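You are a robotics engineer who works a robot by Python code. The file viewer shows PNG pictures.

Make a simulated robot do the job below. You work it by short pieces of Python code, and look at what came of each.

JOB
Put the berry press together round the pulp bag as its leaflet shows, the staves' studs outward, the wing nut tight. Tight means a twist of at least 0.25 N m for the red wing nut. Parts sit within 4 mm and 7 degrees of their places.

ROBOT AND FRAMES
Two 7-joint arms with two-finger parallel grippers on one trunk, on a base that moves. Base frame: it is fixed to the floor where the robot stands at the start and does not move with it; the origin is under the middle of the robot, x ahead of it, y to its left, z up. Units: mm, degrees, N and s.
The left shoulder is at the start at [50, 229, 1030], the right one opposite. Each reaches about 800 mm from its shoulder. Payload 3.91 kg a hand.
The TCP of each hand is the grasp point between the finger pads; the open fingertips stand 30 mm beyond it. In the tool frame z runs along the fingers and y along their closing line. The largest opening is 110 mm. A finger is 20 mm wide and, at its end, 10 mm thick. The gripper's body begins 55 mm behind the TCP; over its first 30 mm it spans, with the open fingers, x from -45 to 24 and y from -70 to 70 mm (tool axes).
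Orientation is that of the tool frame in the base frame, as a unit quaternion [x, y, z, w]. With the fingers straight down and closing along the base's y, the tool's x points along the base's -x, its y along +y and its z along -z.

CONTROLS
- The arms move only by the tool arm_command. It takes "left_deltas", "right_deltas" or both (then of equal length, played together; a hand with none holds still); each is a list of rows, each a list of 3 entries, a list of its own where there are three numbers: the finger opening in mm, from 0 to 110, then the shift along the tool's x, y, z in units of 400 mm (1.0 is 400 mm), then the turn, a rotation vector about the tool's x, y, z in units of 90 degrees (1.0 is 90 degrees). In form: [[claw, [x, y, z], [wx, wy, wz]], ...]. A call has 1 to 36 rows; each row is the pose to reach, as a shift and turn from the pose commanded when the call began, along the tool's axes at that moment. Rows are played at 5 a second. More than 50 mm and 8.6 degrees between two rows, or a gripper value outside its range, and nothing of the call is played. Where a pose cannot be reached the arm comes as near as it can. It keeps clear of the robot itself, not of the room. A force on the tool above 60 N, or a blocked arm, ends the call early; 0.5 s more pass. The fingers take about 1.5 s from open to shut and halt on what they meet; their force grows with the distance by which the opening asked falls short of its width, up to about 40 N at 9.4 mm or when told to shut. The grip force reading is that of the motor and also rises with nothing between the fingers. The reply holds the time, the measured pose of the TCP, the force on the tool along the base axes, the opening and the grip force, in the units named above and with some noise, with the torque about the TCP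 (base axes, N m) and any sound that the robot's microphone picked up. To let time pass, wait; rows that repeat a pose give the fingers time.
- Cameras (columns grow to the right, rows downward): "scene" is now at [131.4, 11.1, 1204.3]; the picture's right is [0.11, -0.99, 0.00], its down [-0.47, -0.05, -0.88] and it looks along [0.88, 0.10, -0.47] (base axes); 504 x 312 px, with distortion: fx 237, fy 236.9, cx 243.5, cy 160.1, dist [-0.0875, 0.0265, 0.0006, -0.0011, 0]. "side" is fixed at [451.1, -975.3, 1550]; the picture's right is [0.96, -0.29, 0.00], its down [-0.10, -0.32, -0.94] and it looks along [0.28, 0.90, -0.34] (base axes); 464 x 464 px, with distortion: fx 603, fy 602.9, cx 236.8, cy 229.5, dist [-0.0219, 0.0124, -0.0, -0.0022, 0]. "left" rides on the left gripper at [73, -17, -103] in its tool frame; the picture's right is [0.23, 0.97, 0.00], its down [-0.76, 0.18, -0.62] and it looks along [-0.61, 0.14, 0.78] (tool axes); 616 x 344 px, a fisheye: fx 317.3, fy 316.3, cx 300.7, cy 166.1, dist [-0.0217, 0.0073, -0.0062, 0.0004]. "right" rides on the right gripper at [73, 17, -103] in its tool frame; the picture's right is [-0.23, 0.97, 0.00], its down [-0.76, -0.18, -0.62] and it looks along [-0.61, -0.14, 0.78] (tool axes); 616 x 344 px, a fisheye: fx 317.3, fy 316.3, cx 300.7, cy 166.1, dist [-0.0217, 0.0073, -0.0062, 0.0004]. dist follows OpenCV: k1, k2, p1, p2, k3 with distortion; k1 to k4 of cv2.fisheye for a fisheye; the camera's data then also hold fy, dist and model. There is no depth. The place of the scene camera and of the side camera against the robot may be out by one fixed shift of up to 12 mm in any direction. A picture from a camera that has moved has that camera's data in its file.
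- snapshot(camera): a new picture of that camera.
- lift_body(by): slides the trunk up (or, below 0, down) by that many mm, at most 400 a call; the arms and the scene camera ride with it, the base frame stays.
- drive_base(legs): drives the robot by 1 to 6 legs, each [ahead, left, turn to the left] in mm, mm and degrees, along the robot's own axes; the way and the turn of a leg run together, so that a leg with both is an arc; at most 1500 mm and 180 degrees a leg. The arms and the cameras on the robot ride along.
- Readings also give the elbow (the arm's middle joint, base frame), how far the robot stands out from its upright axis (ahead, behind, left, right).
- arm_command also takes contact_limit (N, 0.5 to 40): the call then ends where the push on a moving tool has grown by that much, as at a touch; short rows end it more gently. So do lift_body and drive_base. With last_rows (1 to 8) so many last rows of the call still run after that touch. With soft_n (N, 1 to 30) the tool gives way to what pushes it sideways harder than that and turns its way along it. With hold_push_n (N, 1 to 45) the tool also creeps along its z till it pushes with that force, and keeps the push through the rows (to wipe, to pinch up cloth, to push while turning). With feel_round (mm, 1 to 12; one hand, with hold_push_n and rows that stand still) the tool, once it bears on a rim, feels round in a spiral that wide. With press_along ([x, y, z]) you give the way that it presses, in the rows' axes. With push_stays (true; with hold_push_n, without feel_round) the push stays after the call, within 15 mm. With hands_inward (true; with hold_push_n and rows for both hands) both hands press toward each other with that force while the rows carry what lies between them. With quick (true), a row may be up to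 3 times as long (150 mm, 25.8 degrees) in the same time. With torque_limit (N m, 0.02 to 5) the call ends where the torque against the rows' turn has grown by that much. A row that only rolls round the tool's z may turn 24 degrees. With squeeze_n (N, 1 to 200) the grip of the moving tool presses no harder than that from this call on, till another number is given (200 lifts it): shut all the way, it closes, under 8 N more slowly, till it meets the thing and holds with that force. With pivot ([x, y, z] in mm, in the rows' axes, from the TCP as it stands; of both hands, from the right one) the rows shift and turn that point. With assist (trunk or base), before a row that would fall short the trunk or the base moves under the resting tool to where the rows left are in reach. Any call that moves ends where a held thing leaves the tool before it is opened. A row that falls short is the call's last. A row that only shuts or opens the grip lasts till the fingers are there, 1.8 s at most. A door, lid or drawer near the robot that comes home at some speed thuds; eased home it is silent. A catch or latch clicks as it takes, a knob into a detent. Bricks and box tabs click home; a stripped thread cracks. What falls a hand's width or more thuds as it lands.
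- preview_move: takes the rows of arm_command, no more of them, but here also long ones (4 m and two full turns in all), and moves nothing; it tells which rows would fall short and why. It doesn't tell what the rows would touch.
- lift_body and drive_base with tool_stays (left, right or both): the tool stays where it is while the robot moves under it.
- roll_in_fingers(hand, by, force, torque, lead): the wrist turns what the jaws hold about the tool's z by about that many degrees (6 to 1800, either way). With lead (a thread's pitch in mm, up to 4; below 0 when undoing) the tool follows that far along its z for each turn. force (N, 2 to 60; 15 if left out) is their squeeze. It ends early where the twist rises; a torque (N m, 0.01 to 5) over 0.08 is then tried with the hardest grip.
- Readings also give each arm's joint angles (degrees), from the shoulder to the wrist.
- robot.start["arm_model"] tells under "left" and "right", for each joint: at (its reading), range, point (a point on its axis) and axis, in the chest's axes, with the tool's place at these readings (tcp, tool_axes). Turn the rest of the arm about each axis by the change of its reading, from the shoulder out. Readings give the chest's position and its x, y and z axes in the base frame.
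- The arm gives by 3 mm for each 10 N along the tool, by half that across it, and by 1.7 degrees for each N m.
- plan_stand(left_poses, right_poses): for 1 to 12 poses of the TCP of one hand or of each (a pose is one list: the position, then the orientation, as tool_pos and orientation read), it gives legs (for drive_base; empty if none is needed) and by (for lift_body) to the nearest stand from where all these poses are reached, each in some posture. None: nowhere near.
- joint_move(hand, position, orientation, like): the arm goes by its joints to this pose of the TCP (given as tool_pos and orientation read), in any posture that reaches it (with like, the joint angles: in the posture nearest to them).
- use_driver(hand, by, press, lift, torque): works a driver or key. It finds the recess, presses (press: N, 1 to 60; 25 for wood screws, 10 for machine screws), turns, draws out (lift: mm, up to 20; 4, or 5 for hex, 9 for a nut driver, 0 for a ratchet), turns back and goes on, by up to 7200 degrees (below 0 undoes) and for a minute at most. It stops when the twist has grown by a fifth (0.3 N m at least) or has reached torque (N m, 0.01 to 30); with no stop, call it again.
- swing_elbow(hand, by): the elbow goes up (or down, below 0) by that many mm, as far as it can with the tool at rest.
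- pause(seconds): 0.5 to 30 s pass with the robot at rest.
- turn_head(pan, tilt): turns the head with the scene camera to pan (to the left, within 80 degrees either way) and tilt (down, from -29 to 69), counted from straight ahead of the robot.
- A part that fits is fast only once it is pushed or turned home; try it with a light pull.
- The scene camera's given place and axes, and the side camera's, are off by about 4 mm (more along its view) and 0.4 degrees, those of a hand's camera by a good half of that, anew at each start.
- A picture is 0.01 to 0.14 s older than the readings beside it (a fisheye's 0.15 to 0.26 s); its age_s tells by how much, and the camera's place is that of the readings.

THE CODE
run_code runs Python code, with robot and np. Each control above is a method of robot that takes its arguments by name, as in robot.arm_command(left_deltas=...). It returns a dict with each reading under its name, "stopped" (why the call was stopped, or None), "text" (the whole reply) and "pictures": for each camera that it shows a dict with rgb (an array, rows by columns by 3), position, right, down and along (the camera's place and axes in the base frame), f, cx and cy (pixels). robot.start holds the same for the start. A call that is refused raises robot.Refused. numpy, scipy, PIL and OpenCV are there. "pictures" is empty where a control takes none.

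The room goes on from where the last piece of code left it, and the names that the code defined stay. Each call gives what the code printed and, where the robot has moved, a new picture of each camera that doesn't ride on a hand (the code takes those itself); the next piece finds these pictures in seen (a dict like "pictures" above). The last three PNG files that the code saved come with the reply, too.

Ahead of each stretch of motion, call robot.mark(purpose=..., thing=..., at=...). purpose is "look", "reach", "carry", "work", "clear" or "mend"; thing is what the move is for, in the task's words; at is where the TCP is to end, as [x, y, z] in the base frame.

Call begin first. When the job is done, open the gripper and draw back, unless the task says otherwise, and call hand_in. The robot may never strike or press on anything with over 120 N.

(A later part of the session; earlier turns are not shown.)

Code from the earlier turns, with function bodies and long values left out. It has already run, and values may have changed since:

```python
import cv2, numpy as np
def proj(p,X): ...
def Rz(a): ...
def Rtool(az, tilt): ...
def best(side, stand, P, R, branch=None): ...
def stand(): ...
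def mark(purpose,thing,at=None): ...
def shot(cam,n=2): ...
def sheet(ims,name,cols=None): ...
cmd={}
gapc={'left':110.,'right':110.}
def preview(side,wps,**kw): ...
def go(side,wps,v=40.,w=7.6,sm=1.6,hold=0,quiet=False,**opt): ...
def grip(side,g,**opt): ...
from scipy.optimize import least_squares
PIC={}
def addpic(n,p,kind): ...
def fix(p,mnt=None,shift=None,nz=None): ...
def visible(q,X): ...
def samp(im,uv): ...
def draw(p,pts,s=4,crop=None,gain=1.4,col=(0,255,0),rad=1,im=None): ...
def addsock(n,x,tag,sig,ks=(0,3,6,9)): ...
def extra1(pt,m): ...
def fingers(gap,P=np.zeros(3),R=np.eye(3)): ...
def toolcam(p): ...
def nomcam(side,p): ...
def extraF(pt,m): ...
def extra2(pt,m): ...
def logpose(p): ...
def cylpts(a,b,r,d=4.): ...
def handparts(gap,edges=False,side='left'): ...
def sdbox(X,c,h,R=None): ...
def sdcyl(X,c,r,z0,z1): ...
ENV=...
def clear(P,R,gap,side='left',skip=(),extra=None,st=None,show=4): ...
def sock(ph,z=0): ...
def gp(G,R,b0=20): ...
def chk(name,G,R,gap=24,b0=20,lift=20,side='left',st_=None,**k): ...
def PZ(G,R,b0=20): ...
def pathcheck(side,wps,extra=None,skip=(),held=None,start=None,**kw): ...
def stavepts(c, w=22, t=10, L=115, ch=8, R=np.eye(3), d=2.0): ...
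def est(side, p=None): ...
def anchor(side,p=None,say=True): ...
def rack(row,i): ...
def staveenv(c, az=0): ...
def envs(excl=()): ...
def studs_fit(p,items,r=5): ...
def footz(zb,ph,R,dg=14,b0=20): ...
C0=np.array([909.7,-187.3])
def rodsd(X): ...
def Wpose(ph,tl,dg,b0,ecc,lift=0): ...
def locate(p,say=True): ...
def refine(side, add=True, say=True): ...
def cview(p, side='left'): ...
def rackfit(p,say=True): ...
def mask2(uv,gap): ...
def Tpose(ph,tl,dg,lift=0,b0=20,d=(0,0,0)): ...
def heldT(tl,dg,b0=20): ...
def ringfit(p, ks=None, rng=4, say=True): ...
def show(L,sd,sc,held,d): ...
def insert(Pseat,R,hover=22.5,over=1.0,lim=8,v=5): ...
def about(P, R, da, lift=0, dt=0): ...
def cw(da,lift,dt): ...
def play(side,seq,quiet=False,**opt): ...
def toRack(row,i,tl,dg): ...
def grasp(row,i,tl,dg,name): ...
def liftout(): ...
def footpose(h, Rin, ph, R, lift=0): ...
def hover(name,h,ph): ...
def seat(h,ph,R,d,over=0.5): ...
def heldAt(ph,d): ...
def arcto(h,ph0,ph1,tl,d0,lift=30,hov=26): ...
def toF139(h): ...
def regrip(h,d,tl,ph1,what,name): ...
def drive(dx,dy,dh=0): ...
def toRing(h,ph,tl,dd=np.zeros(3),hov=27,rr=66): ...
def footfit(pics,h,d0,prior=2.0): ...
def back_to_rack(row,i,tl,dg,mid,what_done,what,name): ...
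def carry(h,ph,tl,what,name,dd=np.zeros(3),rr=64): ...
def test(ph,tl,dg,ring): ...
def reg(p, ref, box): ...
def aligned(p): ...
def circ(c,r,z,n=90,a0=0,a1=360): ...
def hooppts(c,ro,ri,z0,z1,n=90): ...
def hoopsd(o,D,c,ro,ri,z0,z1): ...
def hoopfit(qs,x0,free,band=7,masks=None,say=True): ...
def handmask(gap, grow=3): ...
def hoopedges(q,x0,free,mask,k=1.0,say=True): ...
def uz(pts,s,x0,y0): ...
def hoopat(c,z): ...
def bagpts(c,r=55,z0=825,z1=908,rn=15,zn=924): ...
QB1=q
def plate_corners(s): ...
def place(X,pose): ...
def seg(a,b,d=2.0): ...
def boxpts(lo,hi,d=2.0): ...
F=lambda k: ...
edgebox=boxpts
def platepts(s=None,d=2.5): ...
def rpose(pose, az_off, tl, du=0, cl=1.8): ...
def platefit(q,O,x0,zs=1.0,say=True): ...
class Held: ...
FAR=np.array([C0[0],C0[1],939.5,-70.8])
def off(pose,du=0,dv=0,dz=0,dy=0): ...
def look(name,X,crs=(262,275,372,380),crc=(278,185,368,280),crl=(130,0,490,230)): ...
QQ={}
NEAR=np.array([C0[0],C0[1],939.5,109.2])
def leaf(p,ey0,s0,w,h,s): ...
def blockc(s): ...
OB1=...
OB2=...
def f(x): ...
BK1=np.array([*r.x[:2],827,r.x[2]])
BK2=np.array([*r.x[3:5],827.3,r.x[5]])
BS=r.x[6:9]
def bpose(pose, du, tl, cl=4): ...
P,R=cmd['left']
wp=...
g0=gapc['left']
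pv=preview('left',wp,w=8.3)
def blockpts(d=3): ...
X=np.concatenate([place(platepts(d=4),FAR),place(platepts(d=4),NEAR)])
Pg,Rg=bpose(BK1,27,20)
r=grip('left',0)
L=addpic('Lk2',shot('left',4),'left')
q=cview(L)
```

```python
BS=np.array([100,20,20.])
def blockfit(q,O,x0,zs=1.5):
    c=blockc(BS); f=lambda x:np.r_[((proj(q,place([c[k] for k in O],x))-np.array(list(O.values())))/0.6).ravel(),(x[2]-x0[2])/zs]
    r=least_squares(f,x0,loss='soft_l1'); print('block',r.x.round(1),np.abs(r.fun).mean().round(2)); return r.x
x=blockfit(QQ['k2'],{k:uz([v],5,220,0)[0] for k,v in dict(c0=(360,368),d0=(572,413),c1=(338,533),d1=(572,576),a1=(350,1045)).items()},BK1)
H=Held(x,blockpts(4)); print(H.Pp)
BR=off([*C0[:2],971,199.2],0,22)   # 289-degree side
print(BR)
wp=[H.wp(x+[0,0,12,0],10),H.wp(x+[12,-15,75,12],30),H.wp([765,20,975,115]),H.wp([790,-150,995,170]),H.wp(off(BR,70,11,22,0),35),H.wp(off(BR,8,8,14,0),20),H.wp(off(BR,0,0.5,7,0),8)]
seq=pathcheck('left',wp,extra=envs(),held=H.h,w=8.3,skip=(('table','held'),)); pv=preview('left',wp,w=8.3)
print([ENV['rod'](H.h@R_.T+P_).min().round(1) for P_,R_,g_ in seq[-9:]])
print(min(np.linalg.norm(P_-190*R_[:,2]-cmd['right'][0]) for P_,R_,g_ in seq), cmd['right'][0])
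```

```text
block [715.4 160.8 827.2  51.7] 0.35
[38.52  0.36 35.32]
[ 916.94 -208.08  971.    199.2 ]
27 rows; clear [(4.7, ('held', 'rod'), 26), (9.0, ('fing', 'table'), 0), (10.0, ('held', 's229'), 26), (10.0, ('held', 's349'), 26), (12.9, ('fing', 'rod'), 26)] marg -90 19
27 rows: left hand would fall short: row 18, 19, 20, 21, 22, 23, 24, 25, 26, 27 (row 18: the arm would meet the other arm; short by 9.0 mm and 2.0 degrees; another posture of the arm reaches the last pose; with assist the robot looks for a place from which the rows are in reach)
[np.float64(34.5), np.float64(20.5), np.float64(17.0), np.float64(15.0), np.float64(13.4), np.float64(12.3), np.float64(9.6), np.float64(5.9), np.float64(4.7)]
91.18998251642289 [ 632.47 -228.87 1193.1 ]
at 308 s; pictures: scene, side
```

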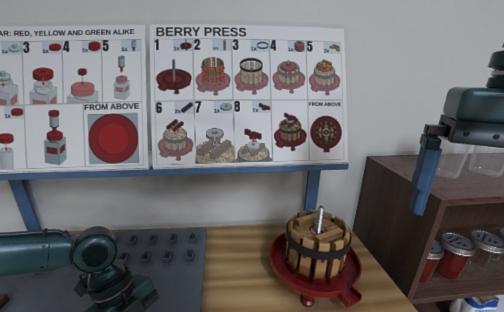

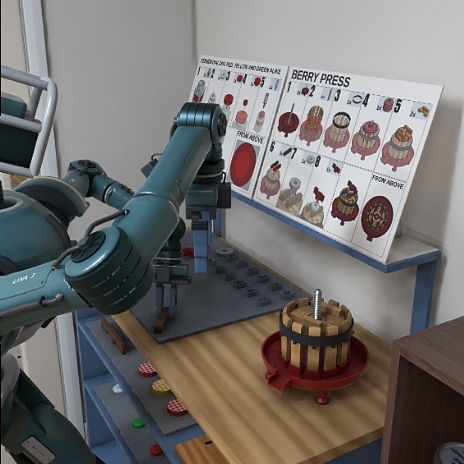

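```python
wp=[H.wp(x+[0,0,12,0],10),H.wp(x+[15,-12,80,12],30),H.wp([810,30,1005,115]),H.wp([885,-120,1034,178]),H.wp(off(BR,4,-5,60,0),30),H.wp(off(BR,0,7,44,0),20),H.wp(off(BR,0,4,20,0),18),H.wp(off(BR,0,0.5,7,0),8)]
seq=pathcheck('left',wp,extra=envs(),held=H.h,w=8.3,skip=(('table','held'),)); pv=preview('left',wp,w=8.3)
print([float(ENV['rod'](H.h@R_.T+P_).min().round(1)) for P_,R_,g_ in seq[-12:]])
print([clear(P_,R_,19,show=1)[0] for P_,R_,g_ in seq[-12:]])
```

```text
27 rows; clear [(4.7, ('held', 'rod'), 26), (9.0, ('fing', 'table'), 0), (10.0, ('held', 's229'), 26), (10.0, ('held', 's349'), 26), (12.9, ('fing', 'rod'), 26)] marg 12 19
27 rows: every row is in reach
[78.5, 68.1, 59.0, 43.5, 23.6, 14.9, 11.1, 9.0, 9.1, 7.0, 5.3, 4.7]
[(76.3, 'fing', 'hoop'), (80.0, 'fing', 'hoop'), (75.5, 'fing', 'rod'), (54.5, 'fing', 'rod'), (36.5, 'fing', 'rod'), (30.6, 'fing', 'rod'), (26.9, 'fing', 'rod'), (18.0, 'fing', 'rod'), (12.5, 'fing', 'rod'), (11.7, 'fing', 'rod'), (11.3, 'fing', 'rod'), (11.2, 'fing', 'rod')]
at 308 s; pictures: scene, side
```

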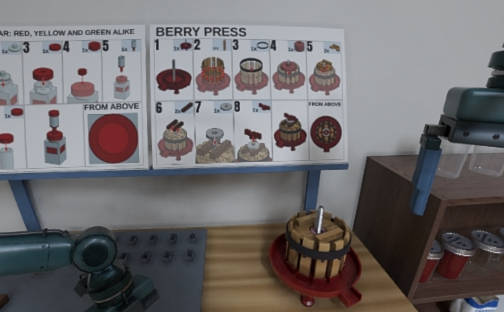

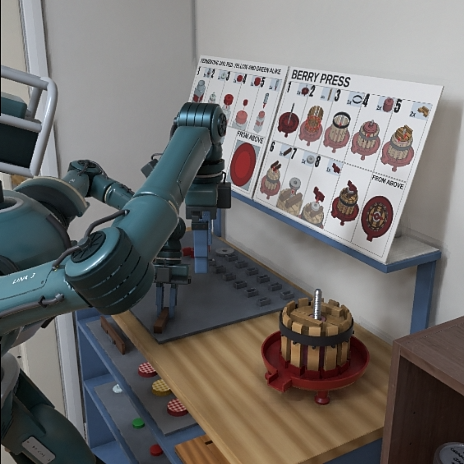

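```python
mark('carry','first block',H.tcp(BR)[0])
r=go('left',wp,w=8.3,hold=1); refine('left')
P,R=cmd['left']; q=look('k3',H.h@R.T+P,crl=(160,0,520,230))
```

```text
left t 314.2 P [ 882.  -221.5 1013.6] az,tilt,roll (199.2, 19.9, -0.1) F [ 0.   0.1 -0.2] M [0.02 0.02 0.02] gap 18.7 gf 40.2 q [ 96  -2 -87  45  72 -98  95] elb [ 738.   47. 1158.] cz 1125.6 stop None
    ["left joints allow a turn about the tool's z of: [260.0, -80.0]"]
    err [1.2 0.1 0.3] [-0.15  0.07 -0.04] rows 28
   refine [ 0.  -0.   0.1] [-0.01  0.   -0.  ] resid [ 0.1 -0.2  0.1]
at 314 s; pictures: scene, side, a.png, b.png
```

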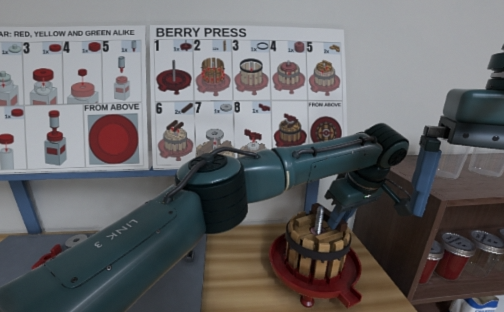

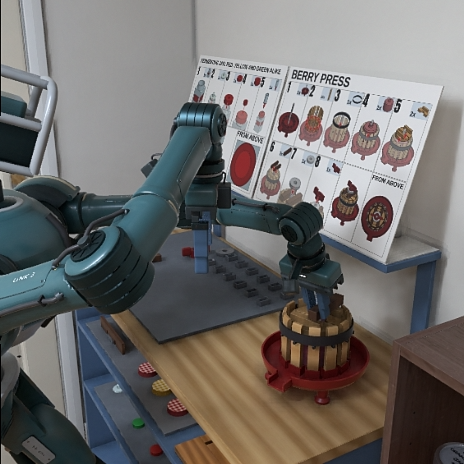

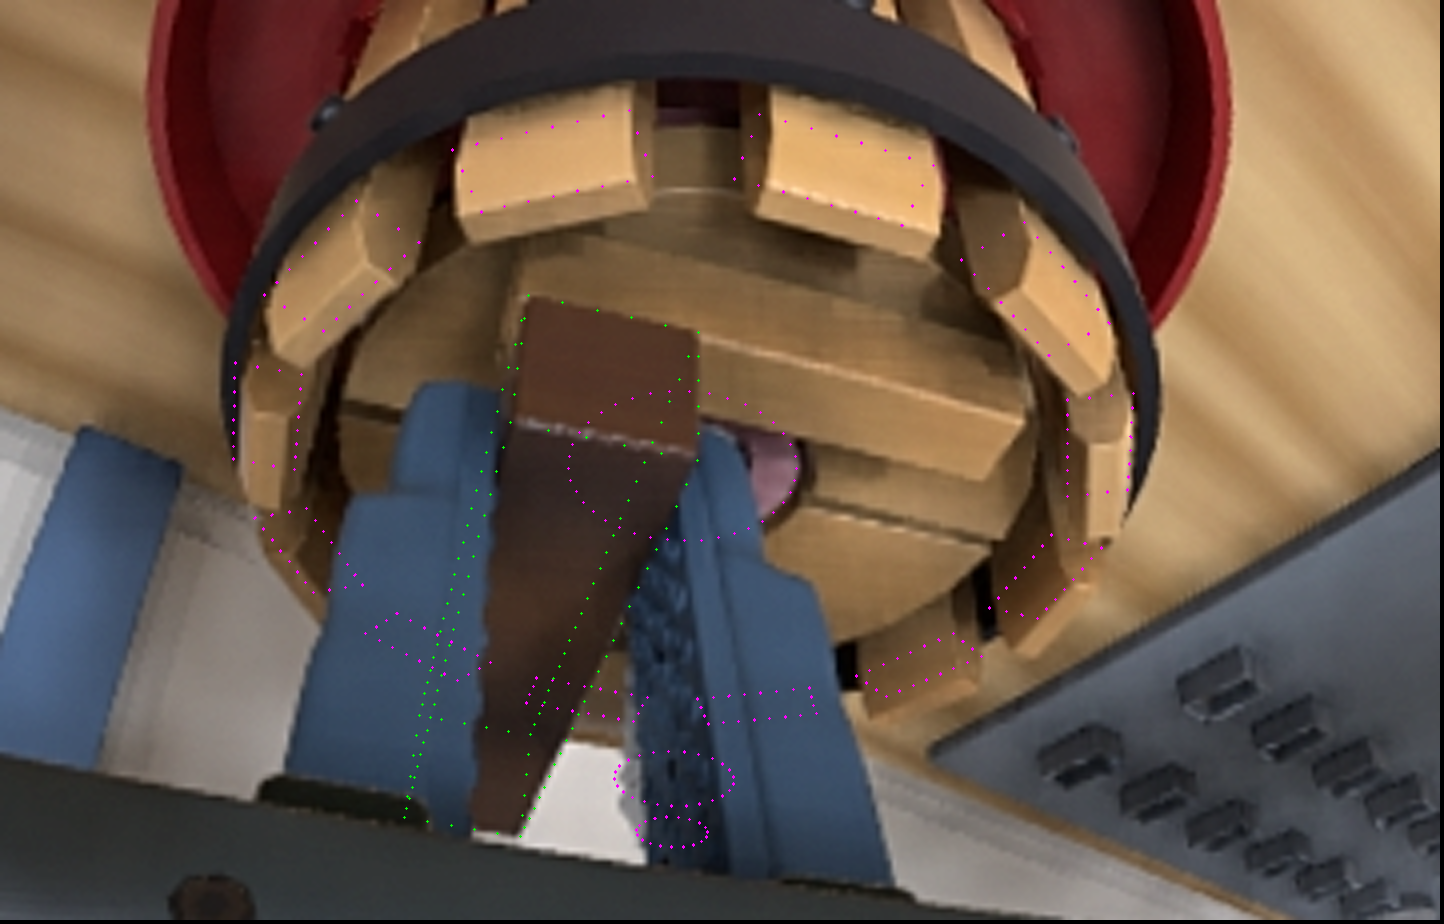

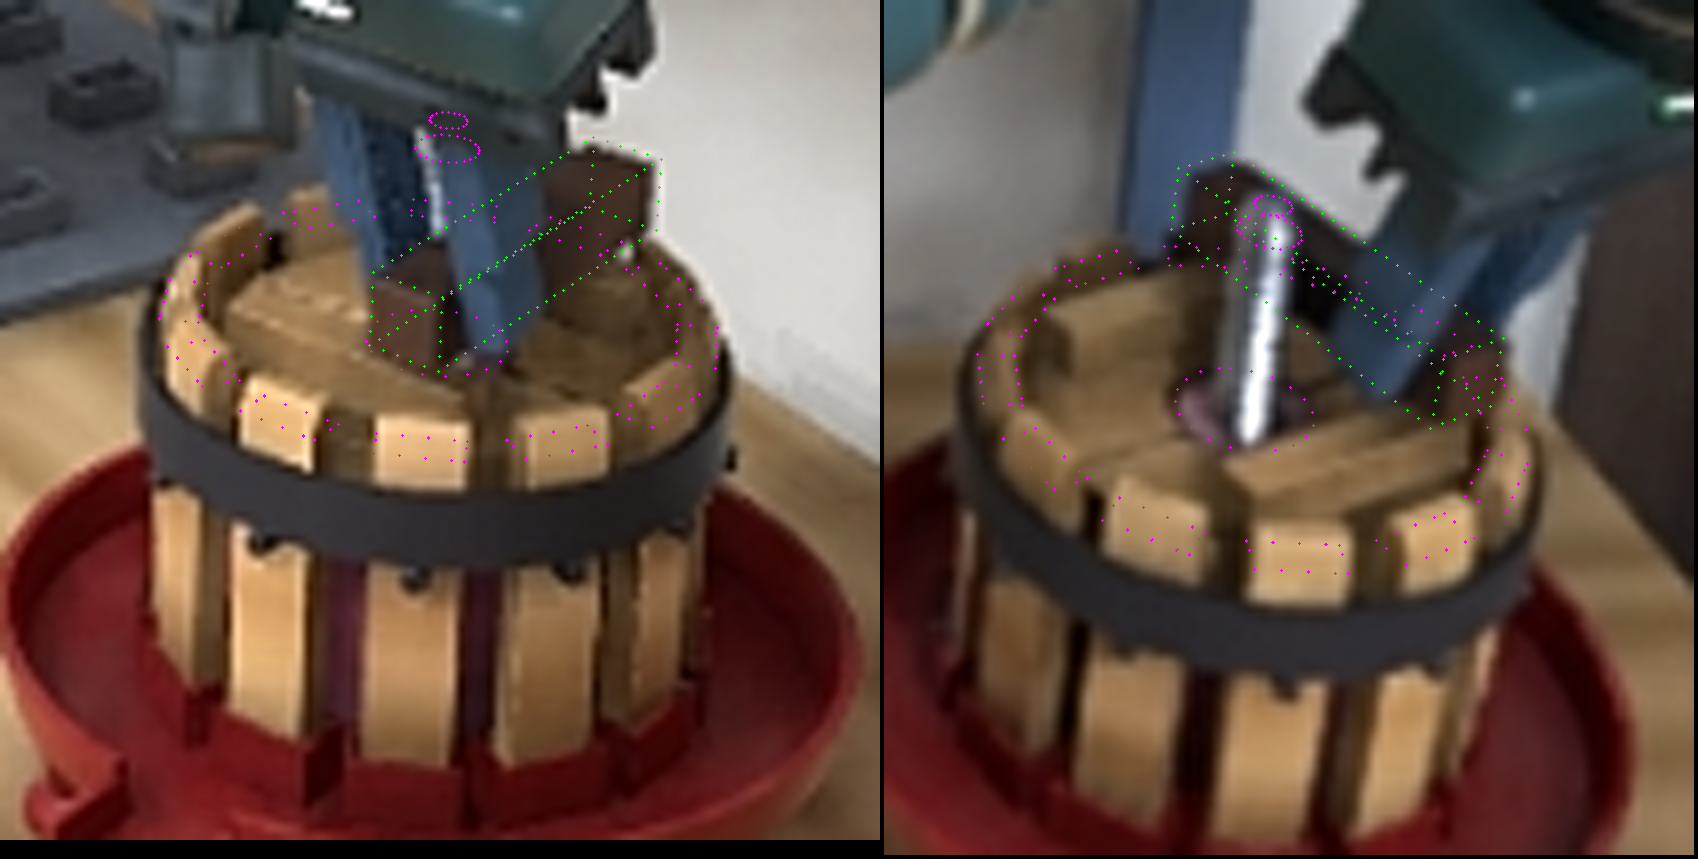

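```python
q=QQ['k3']
xn=platefit(q,{k:uz([v],4,160,0)[0] for k,v in dict(F2=(1024,412),F1=(986,482),D1=(995,540),A1=(338,397)).items()},NEAR,1.0)
BT=off(BR,0,-0.3,0,0)+[0.3,0,0,0]
r=go('left',[H.wp(off(BT,0,0,-2.5,0),3.5)],contact_limit=4)
P,R=cmd['left']; q=look('k4',H.h@R.T+P,crl=(160,0,520,230))
```

```text
plate [ 910.  -186.1  938.5  108.7] 1.17
left t 315.4 P [ 881.5 -220.5 1005.2] az,tilt,roll (199.3, 19.9, -0.1) F [0.8 0.  2.1] M [ 0.03  0.02 -0.01] gap 18.7 gf 39.6 q [ 95  -2 -87  46  72 -98  96] elb [ 740.   48. 1151.] cz 1125.6 stop None
    ["left joints allow a turn about the tool's z of: [260.0, -80.0]"]
    err [0.6 0.3 1.4] [-0.15  0.05 -0.  ] rows 5
at 315 s; pictures: scene, side, a.png, b.png
```

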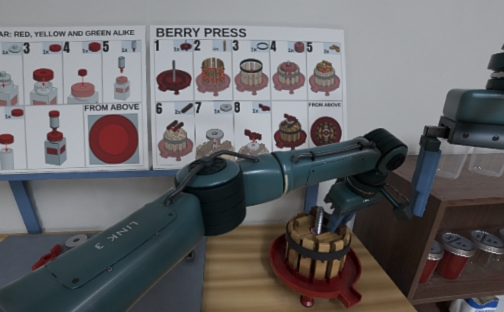

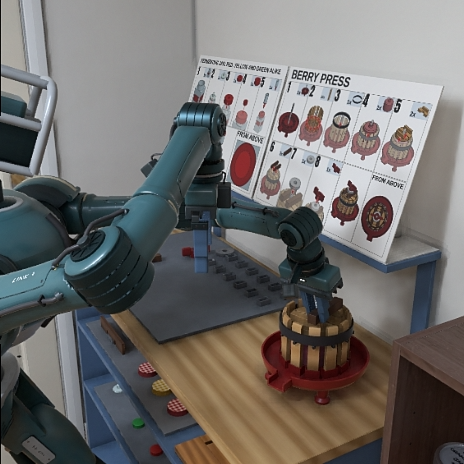

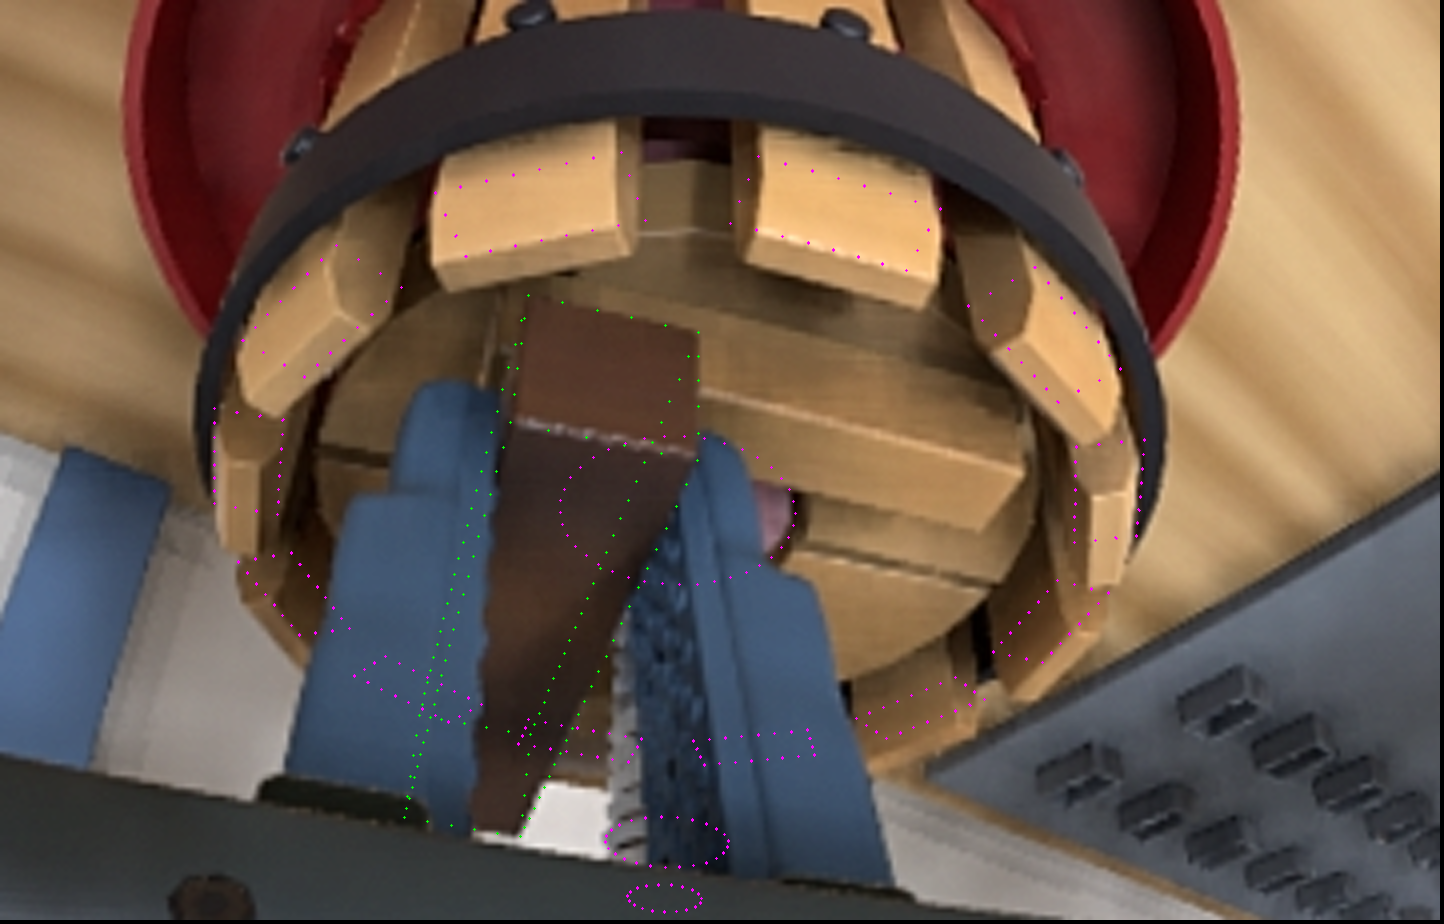

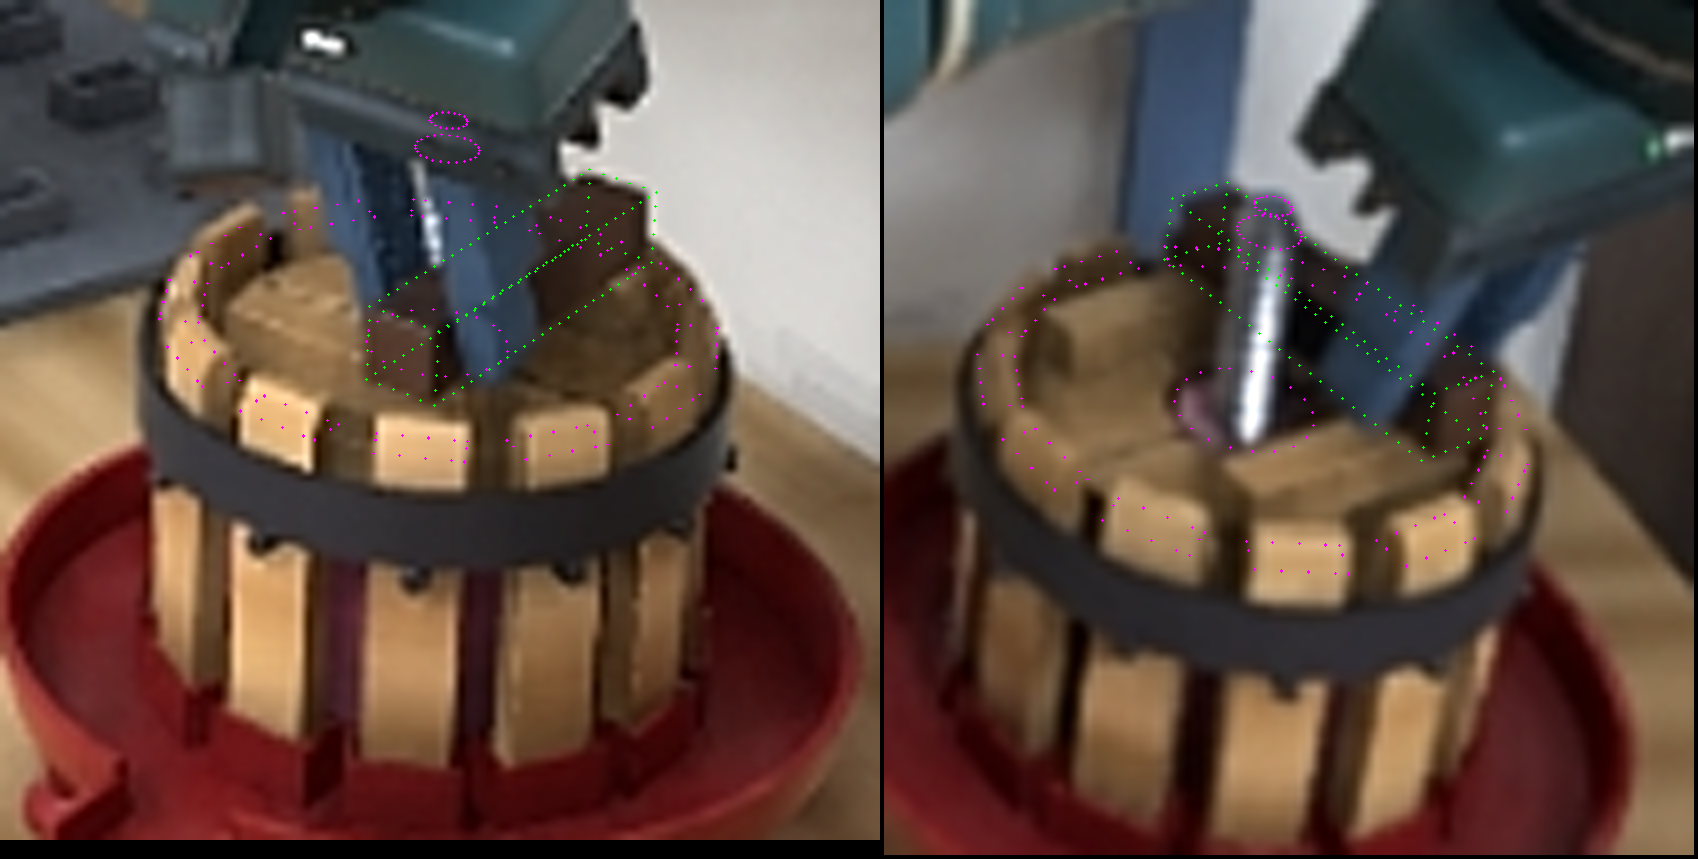

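```python
P,R=cmd['left']; Pg,Rg=bpose(BK2,-27,15)
wp=[(P-24*R[:,2],R,29,14),(P-48*R[:,2]+[-3,14,-4],R,30,25),([835,-60,1045],Rtool(193,19),32),([795,320,985],Rtool(180,16),34),(Pg-55*Rg[:,2],Rg,34,30)]
g0=gapc['left']; gapc['left']=28
seq=pathcheck('left',wp,extra=envs(),w=8.3,skip=('bag',)); pv=preview('left',wp,w=8.3); gapc['left']=g0
assert 'every row' in pv['text']; assert min(clear(P_,R_,g_,show=1)[0][0] for P_,R_,g_ in seq)>6
mark('clear','first block',wp[1][0]); r=grip('left',28,quiet=True)
mark('reach','second block',Pg)
r=go('left',wp,w=8.3,hold=1); refine('left'); assert not r['stopped']
L=addpic('Lm1',shot('left',4),'left'); q=cview(L); QQ['m1']=q; addpic('scm1',shot('scene',4),'scene'); addpic('sdm1',shot('side',4),'side')
sheet([draw(q,place(blockpts(),BK2),2.5,None,1.6)],'a.png')
X=place(blockpts(4),off(BR,0,0,-0.5))
sheet([draw(fix(PIC['sdm1']),X,8,(262,275,372,380),1.4),draw(fix(PIC['scm1']),X,9,(278,185,368,280),1.4)],'b.png')
```

```text
26 rows; clear [(8.4, ('fing', 's259'), 0), (11.3, ('fing', 's229'), 0), (12.1, ('fing', 'rod'), 0), (22.4, ('fing', 's289'), 0), (22.7, ('fing', 's199'), 0)] marg 7 37
26 rows: every row is in reach
left t 321.8 P [774.7 540.6 915.3] az,tilt,roll (175.6, 15.0, -0.1) F [ 0.1 -0.2  0.6] M [ 0.03  0.   -0.02] gap 32.7 gf 0.2 q [101 137 -97 107  84 -78  -4] elb [ 423.  532. 1085.] cz 1127.7 stop None
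    ["left joints allow a turn about the tool's z of: [170.0, -180.0]"]
    err [ 0.8 -1.2 -0.7] [-0.08  0.04 -0.03] rows 27
   refine [ 0.  -0.1  0. ] [-0.  0.  0.] resid [ 0.2 -1.3  0.3]
at 322 s; pictures: scene, side, a.png, b.png
```

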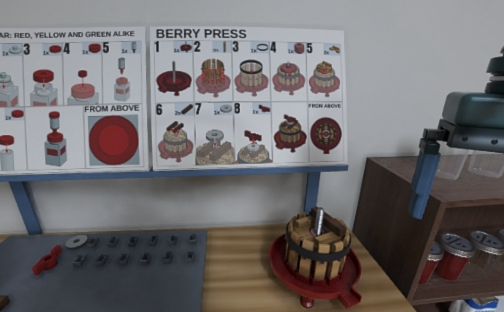

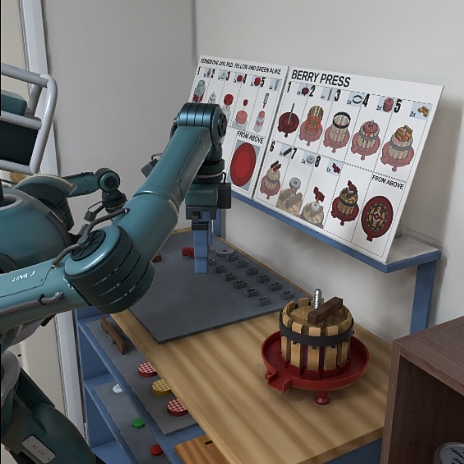

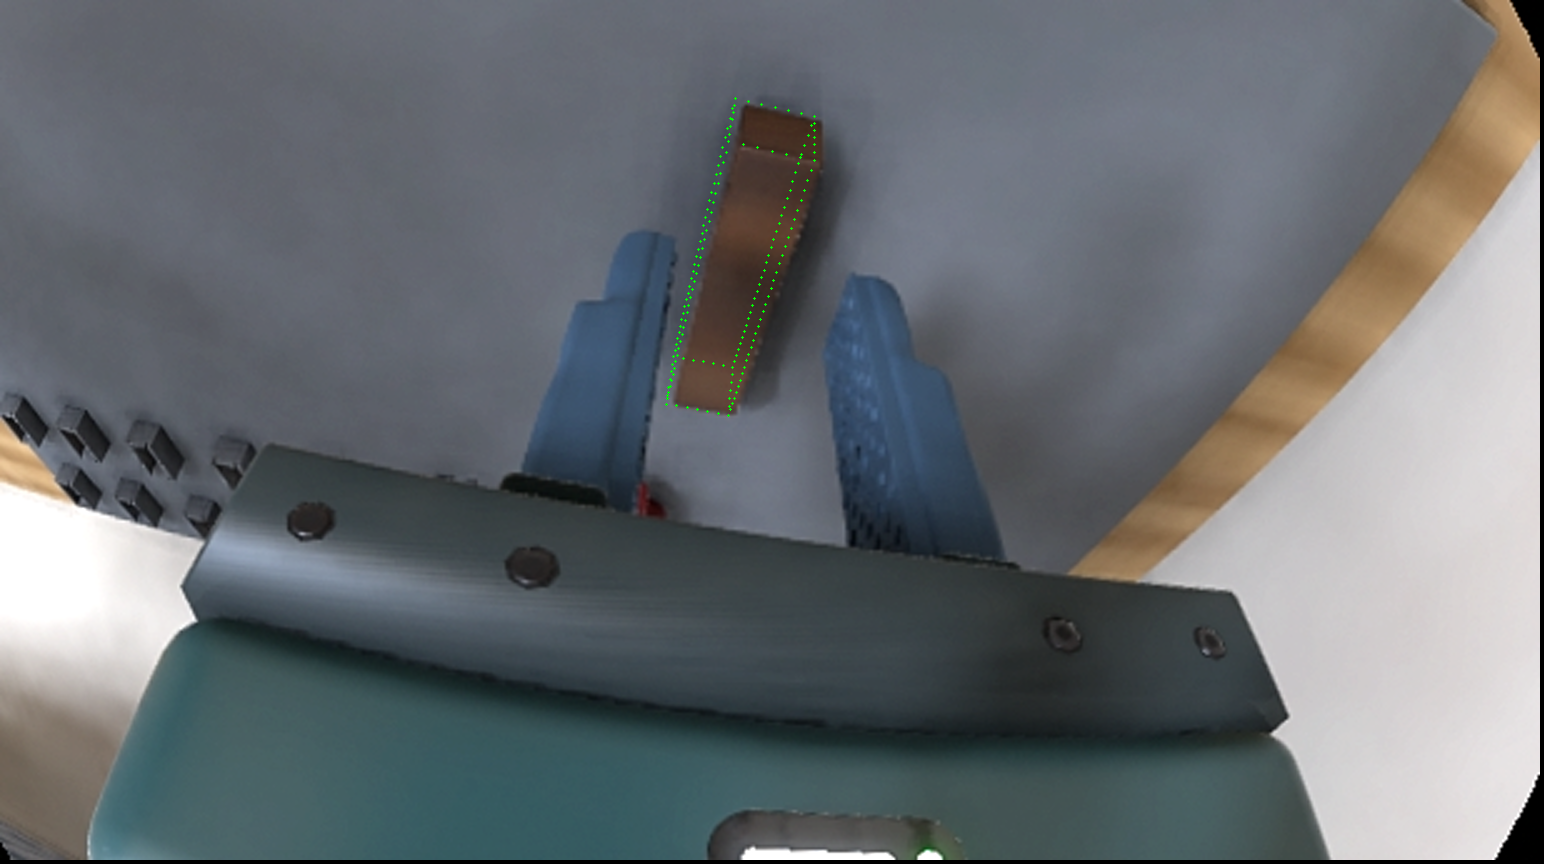

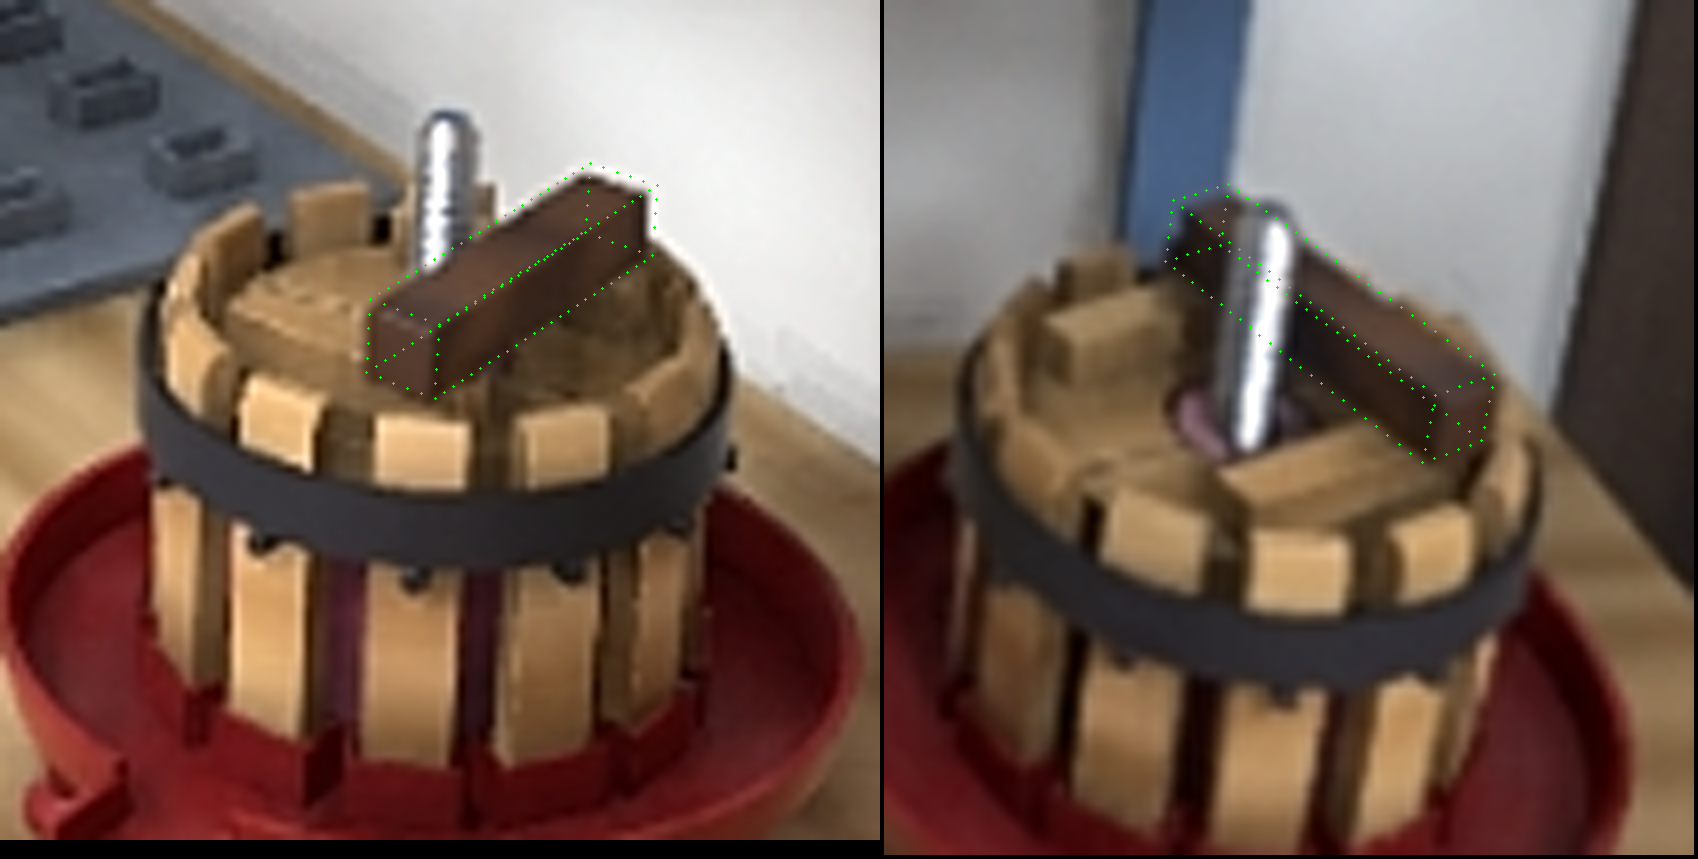

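```python
BK2=blockfit(QQ['m1'],{k:uz([v],2.5,0,0)[0] for k,v in dict(a0=(743,104),b0=(822,121),a1=(737,148),b1=(822,166),d1=(673,406),c1=(737,415)).items()},BK2,0.7)
Pg,Rg=bpose(BK2,-27,15)
r=go('left',[(Pg-22*Rg[:,2],Rg,32,22),(Pg,Rg,30,10)],hold=1); refine('left')
r=grip('left',0)
L=addpic('Lm2',shot('left',4),'left'); q=cview(L); QQ['m2']=q
sheet([draw(q,place(blockpts(),BK2),5,(220,0,400,220),2.2)],'a.png')
```

```text
block [824.4 540.5 826.8  -4.1] 0.46
left t 323.4 P [791.5 541.8 860.6] az,tilt,roll (175.9, 14.8, 0.0) F [-0.1 -0.6 -0.5] M [-0.01  0.01  0.01] gap 30.2 gf 0.1 q [ 103  133 -107  103   80  -71   -3] elb [ 441.  531. 1074.] cz 1124.2 stop None
    ["left joints allow a turn about the tool's z of: [170.0, -180.0]"]
    err [ 1.8 -1.2 -1.7] [ 0.04  0.25 -0.05] rows 7
   refine [ 0.1 -0.  -0. ] [-0.    0.01 -0.01] resid [ 1.  -0.5 -0.3]
left t 323.9 P [791.5 541.7 860.6] az,tilt,roll (175.9, 14.8, 0.0) F [-0.   0.4  0. ] M [-0.01 -0.01 -0.01] gap 18.6 gf 40.2 q [ 103  133 -107  103   80  -71   -3] elb [ 441.  531. 1074.] cz 1124.3 stop None
    ["left joints allow a turn about the tool's z of: [170.0, -180.0]"]
at 324 s; pictures: scene, side, a.png
```

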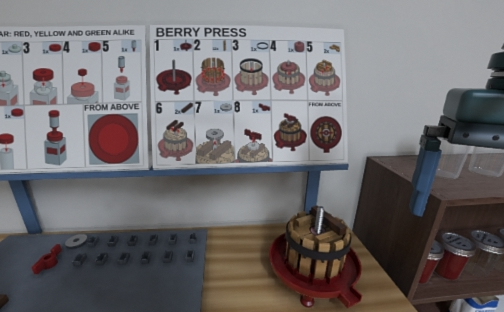

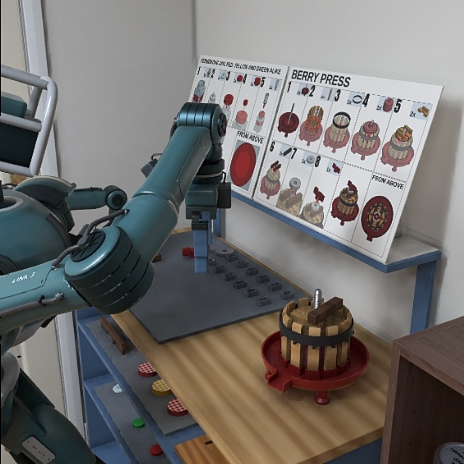

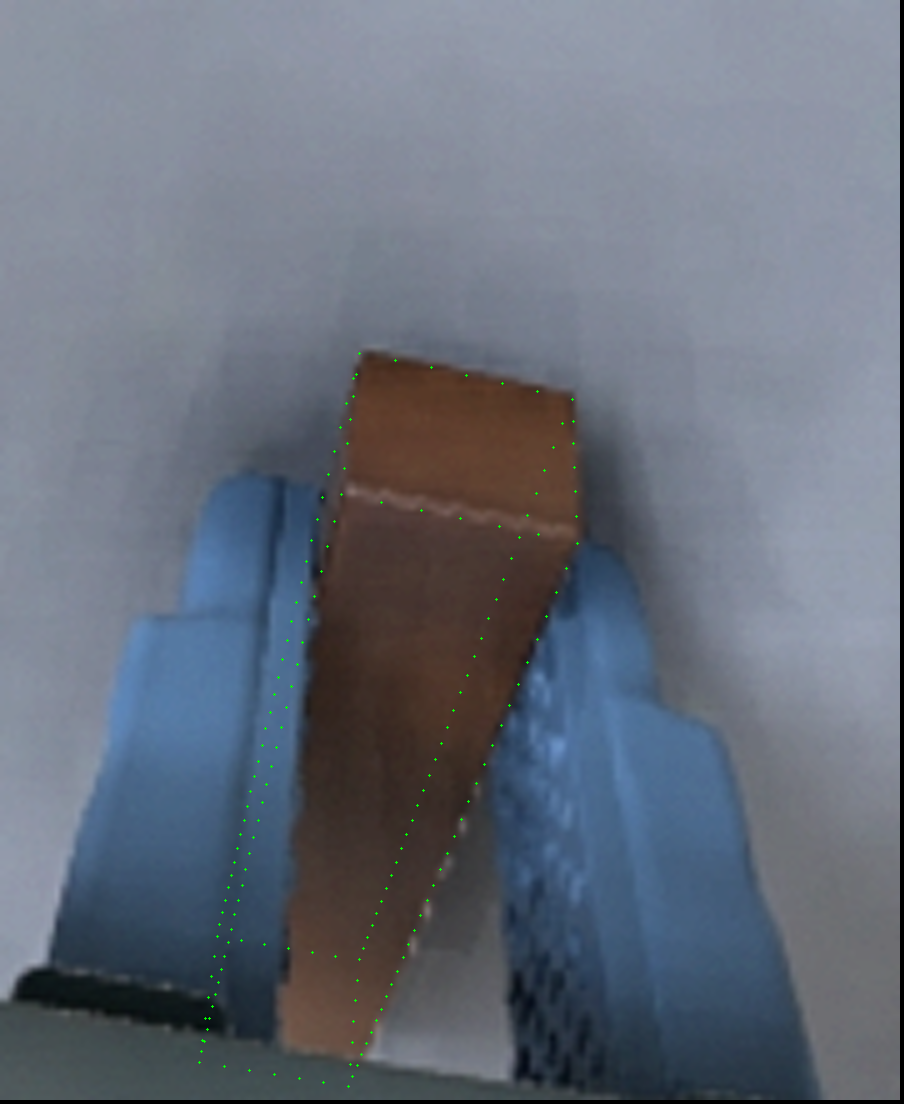

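```python
x=BK2+[-0.3,0,0,0]; H=Held(x,blockpts(4)); print(H.Pp)
BL=off([*C0[:2],971,19.2],0,22)
ENV['blk1']=lambda X:(lambda Y:np.linalg.norm(np.maximum(abs(Y-[0,0,10])-[50,10,10],0),axis=1))((X-BR[:3])@Rz(BR[3]))
wp=[H.wp(x+[0,0,12,0],10),H.wp(x+[8,-25,75,0],30),H.wp([855,280,965,5]),H.wp([878,0,998,15]),H.wp(off(BL,0,45,20,0),30),H.wp(off(BL,0,10,12,0),18),H.wp(off(BL,0,0.8,7,0),8)]
seq=pathcheck('left',wp,extra=envs(),held=H.h,w=8.3,skip=(('table','held'),)); pv=preview('left',wp,w=8.3); assert 'every row' in pv['text']
mark('carry','second block',H.tcp(BL)[0])
r=go('left',wp,w=8.3,hold=1); refine('left')
P,R=cmd['left']; q=look('m3',H.h@R.T+P,crl=(100,0,460,230))
```

```text
[-34.34  -0.01  35.54]
27 rows; clear [(5.0, ('held', 'rod'), 26), (8.8, ('fing', 'table'), 0), (10.0, ('held', 's169'), 26), (10.0, ('held', 's49'), 26), (11.1, ('fing', 'rod'), 26)] marg 13 29
27 rows: every row is in reach
left t 329.6 P [ 870.2 -177.3 1010.3] az,tilt,roll (199.2, 14.9, -0.1) F [0.4 0.  0.1] M [ 0.    0.01 -0.04] gap 18.6 gf 40.1 q [ 97   9 -90  63  81 -98 101] elb [ 770.  102. 1170.] cz 1127.2 stop None
    ["left joints allow a turn about the tool's z of: [270.0, -70.0]"]
    err [ 0.4 -0.3 -3.2] [-0.12  0.03 -0.02] rows 28
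   refine [-0.  -0.1 -0.4] [ 0.03  0.01 -0.  ] resid [-0.1 -0.6 -2.1]
at 330 s; pictures: scene, side, a.png, b.png
```

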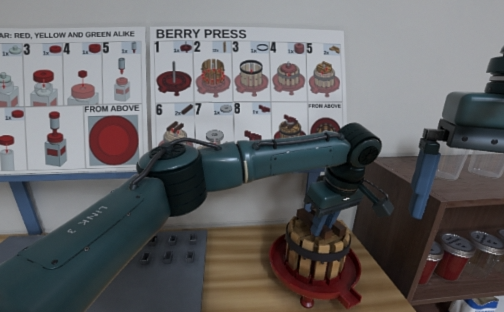

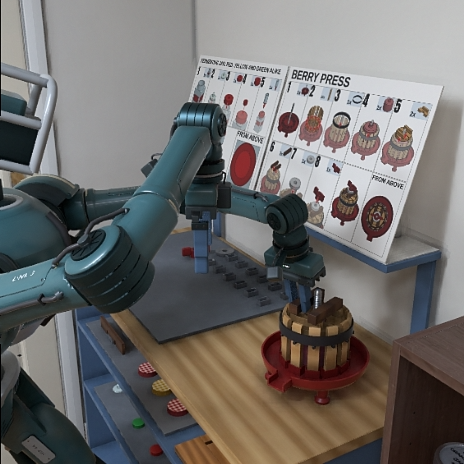

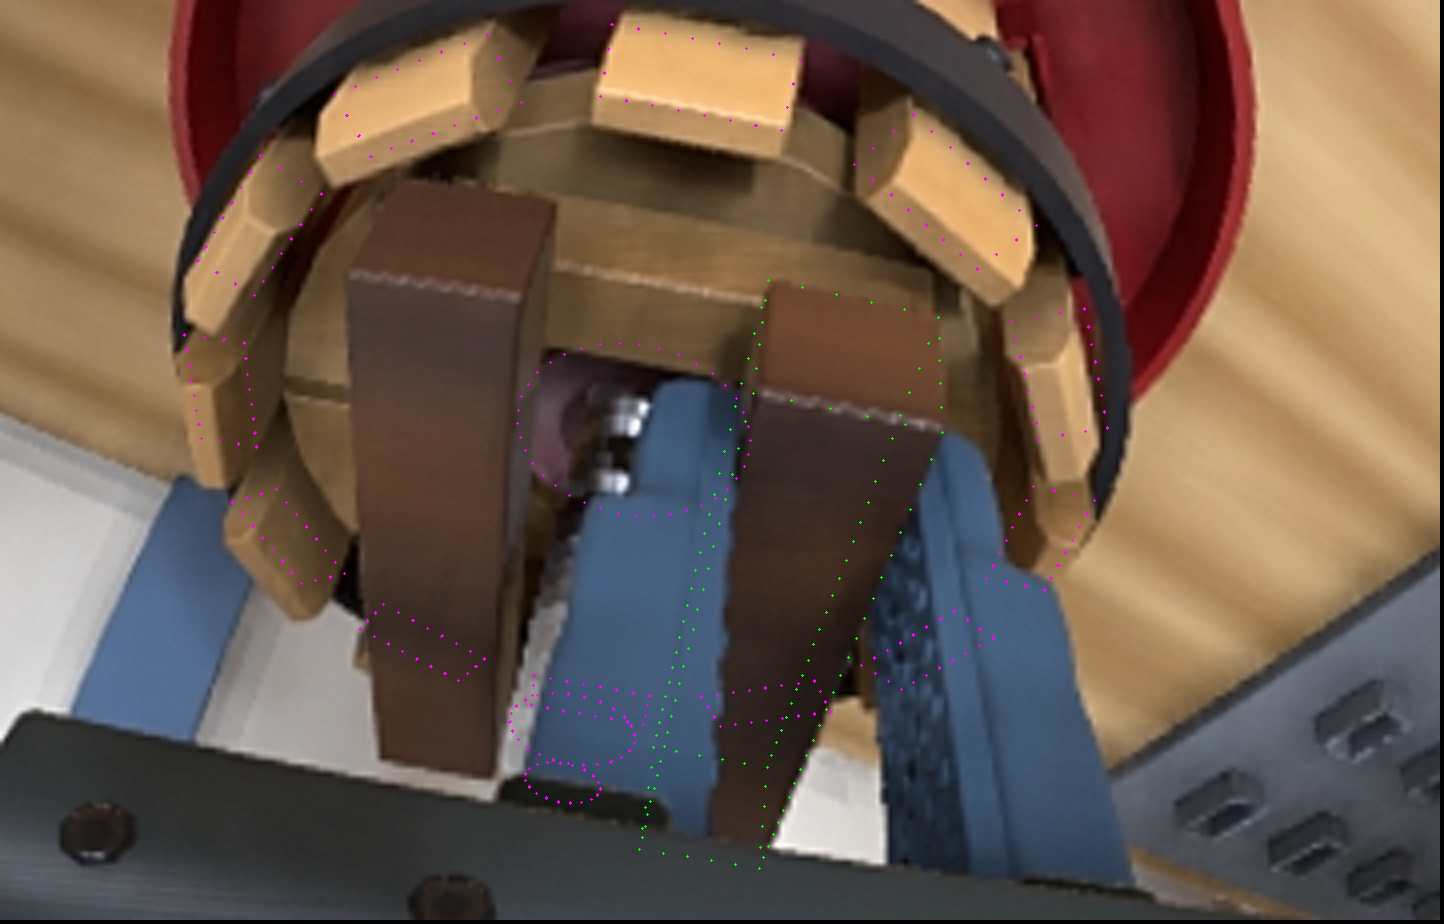

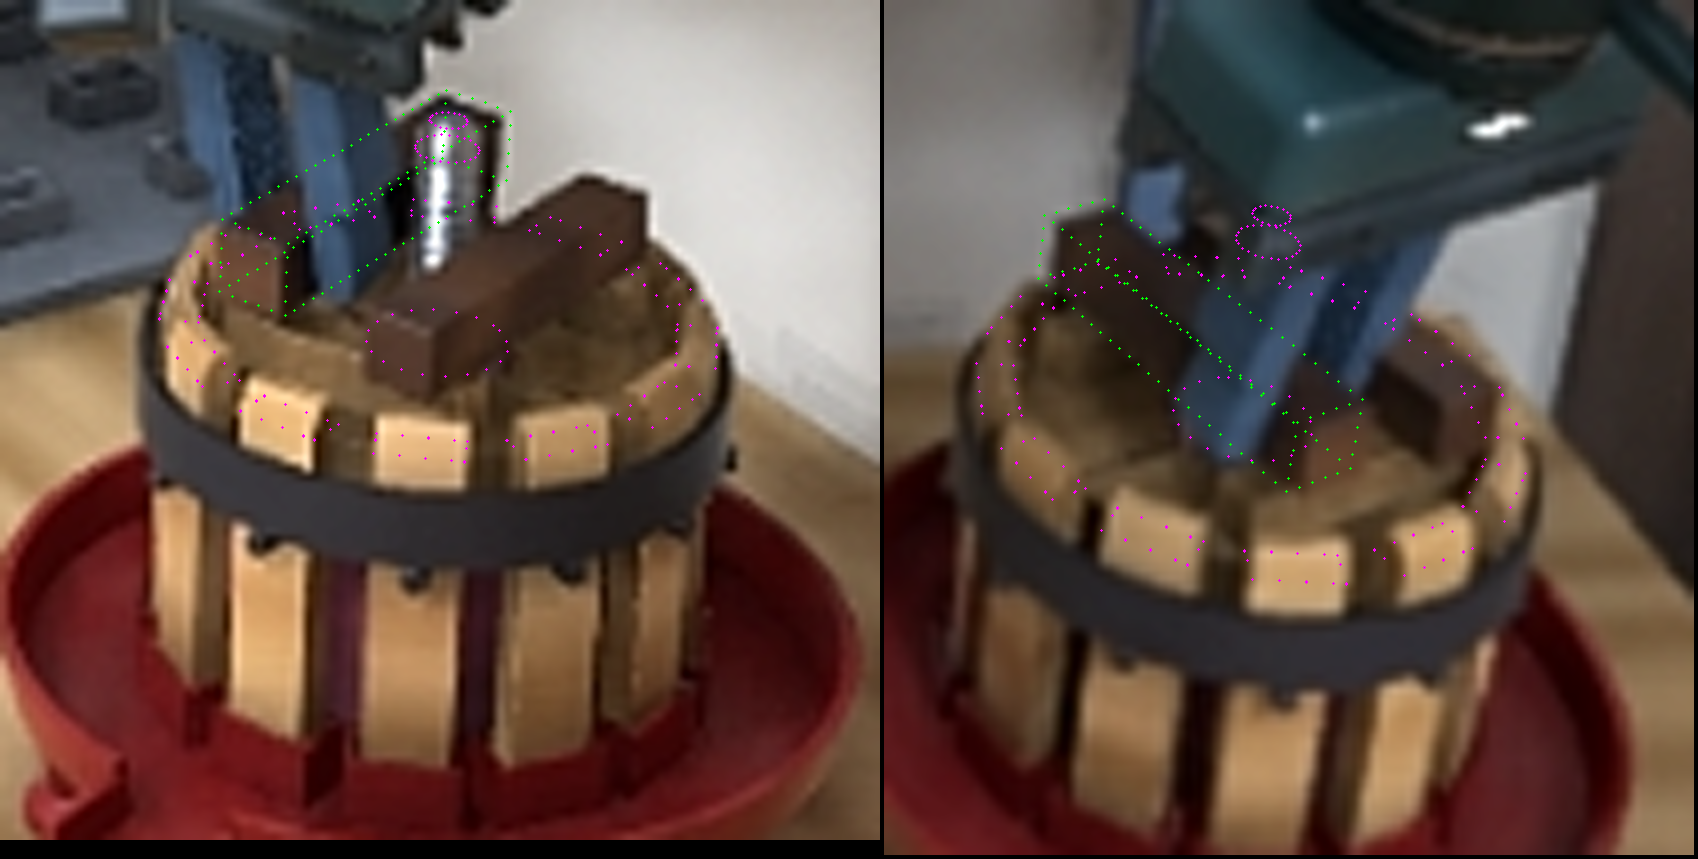

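```python
q=QQ['m3']
xb=blockfit(q,{k:uz([v],4,100,0)[0] for k,v in dict(a0=(400,180),b0=(556,203),a1=(349,273),b1=(520,297),d1=(380,760),c1=(492,778)).items()},np.array([*BR[:2],971,19.2]),2)
P,R=cmd['left']; Rp=R@H.Rp.T; now=np.r_[P-Rp@H.Pp,np.degrees(np.arctan2(Rp[1,0],Rp[0,0]))]
E=Rz(19.2); print('blk1',((xb[:3]-np.r_[C0[:2],971])@E).round(1),'held',((now[:3]-np.r_[C0[:2],971])@E).round(1))
xn=platefit(q,{k:uz([v],4,100,0)[0] for k,v in dict(A1=(286,385)).items()}|{'F3':uz([(930,270)],4,100,0)[0]},NEAR,1.0)
```

```text
block [ 917.9 -209.   968.7   19.2] 0.82
blk1 [  0.6 -23.2  -2.3] held [-0.1 22.7  6.6]
plate [ 911.7 -186.3  939.5  109.4] 0.02
at 330 s; pictures: none, as the robot has not moved
```

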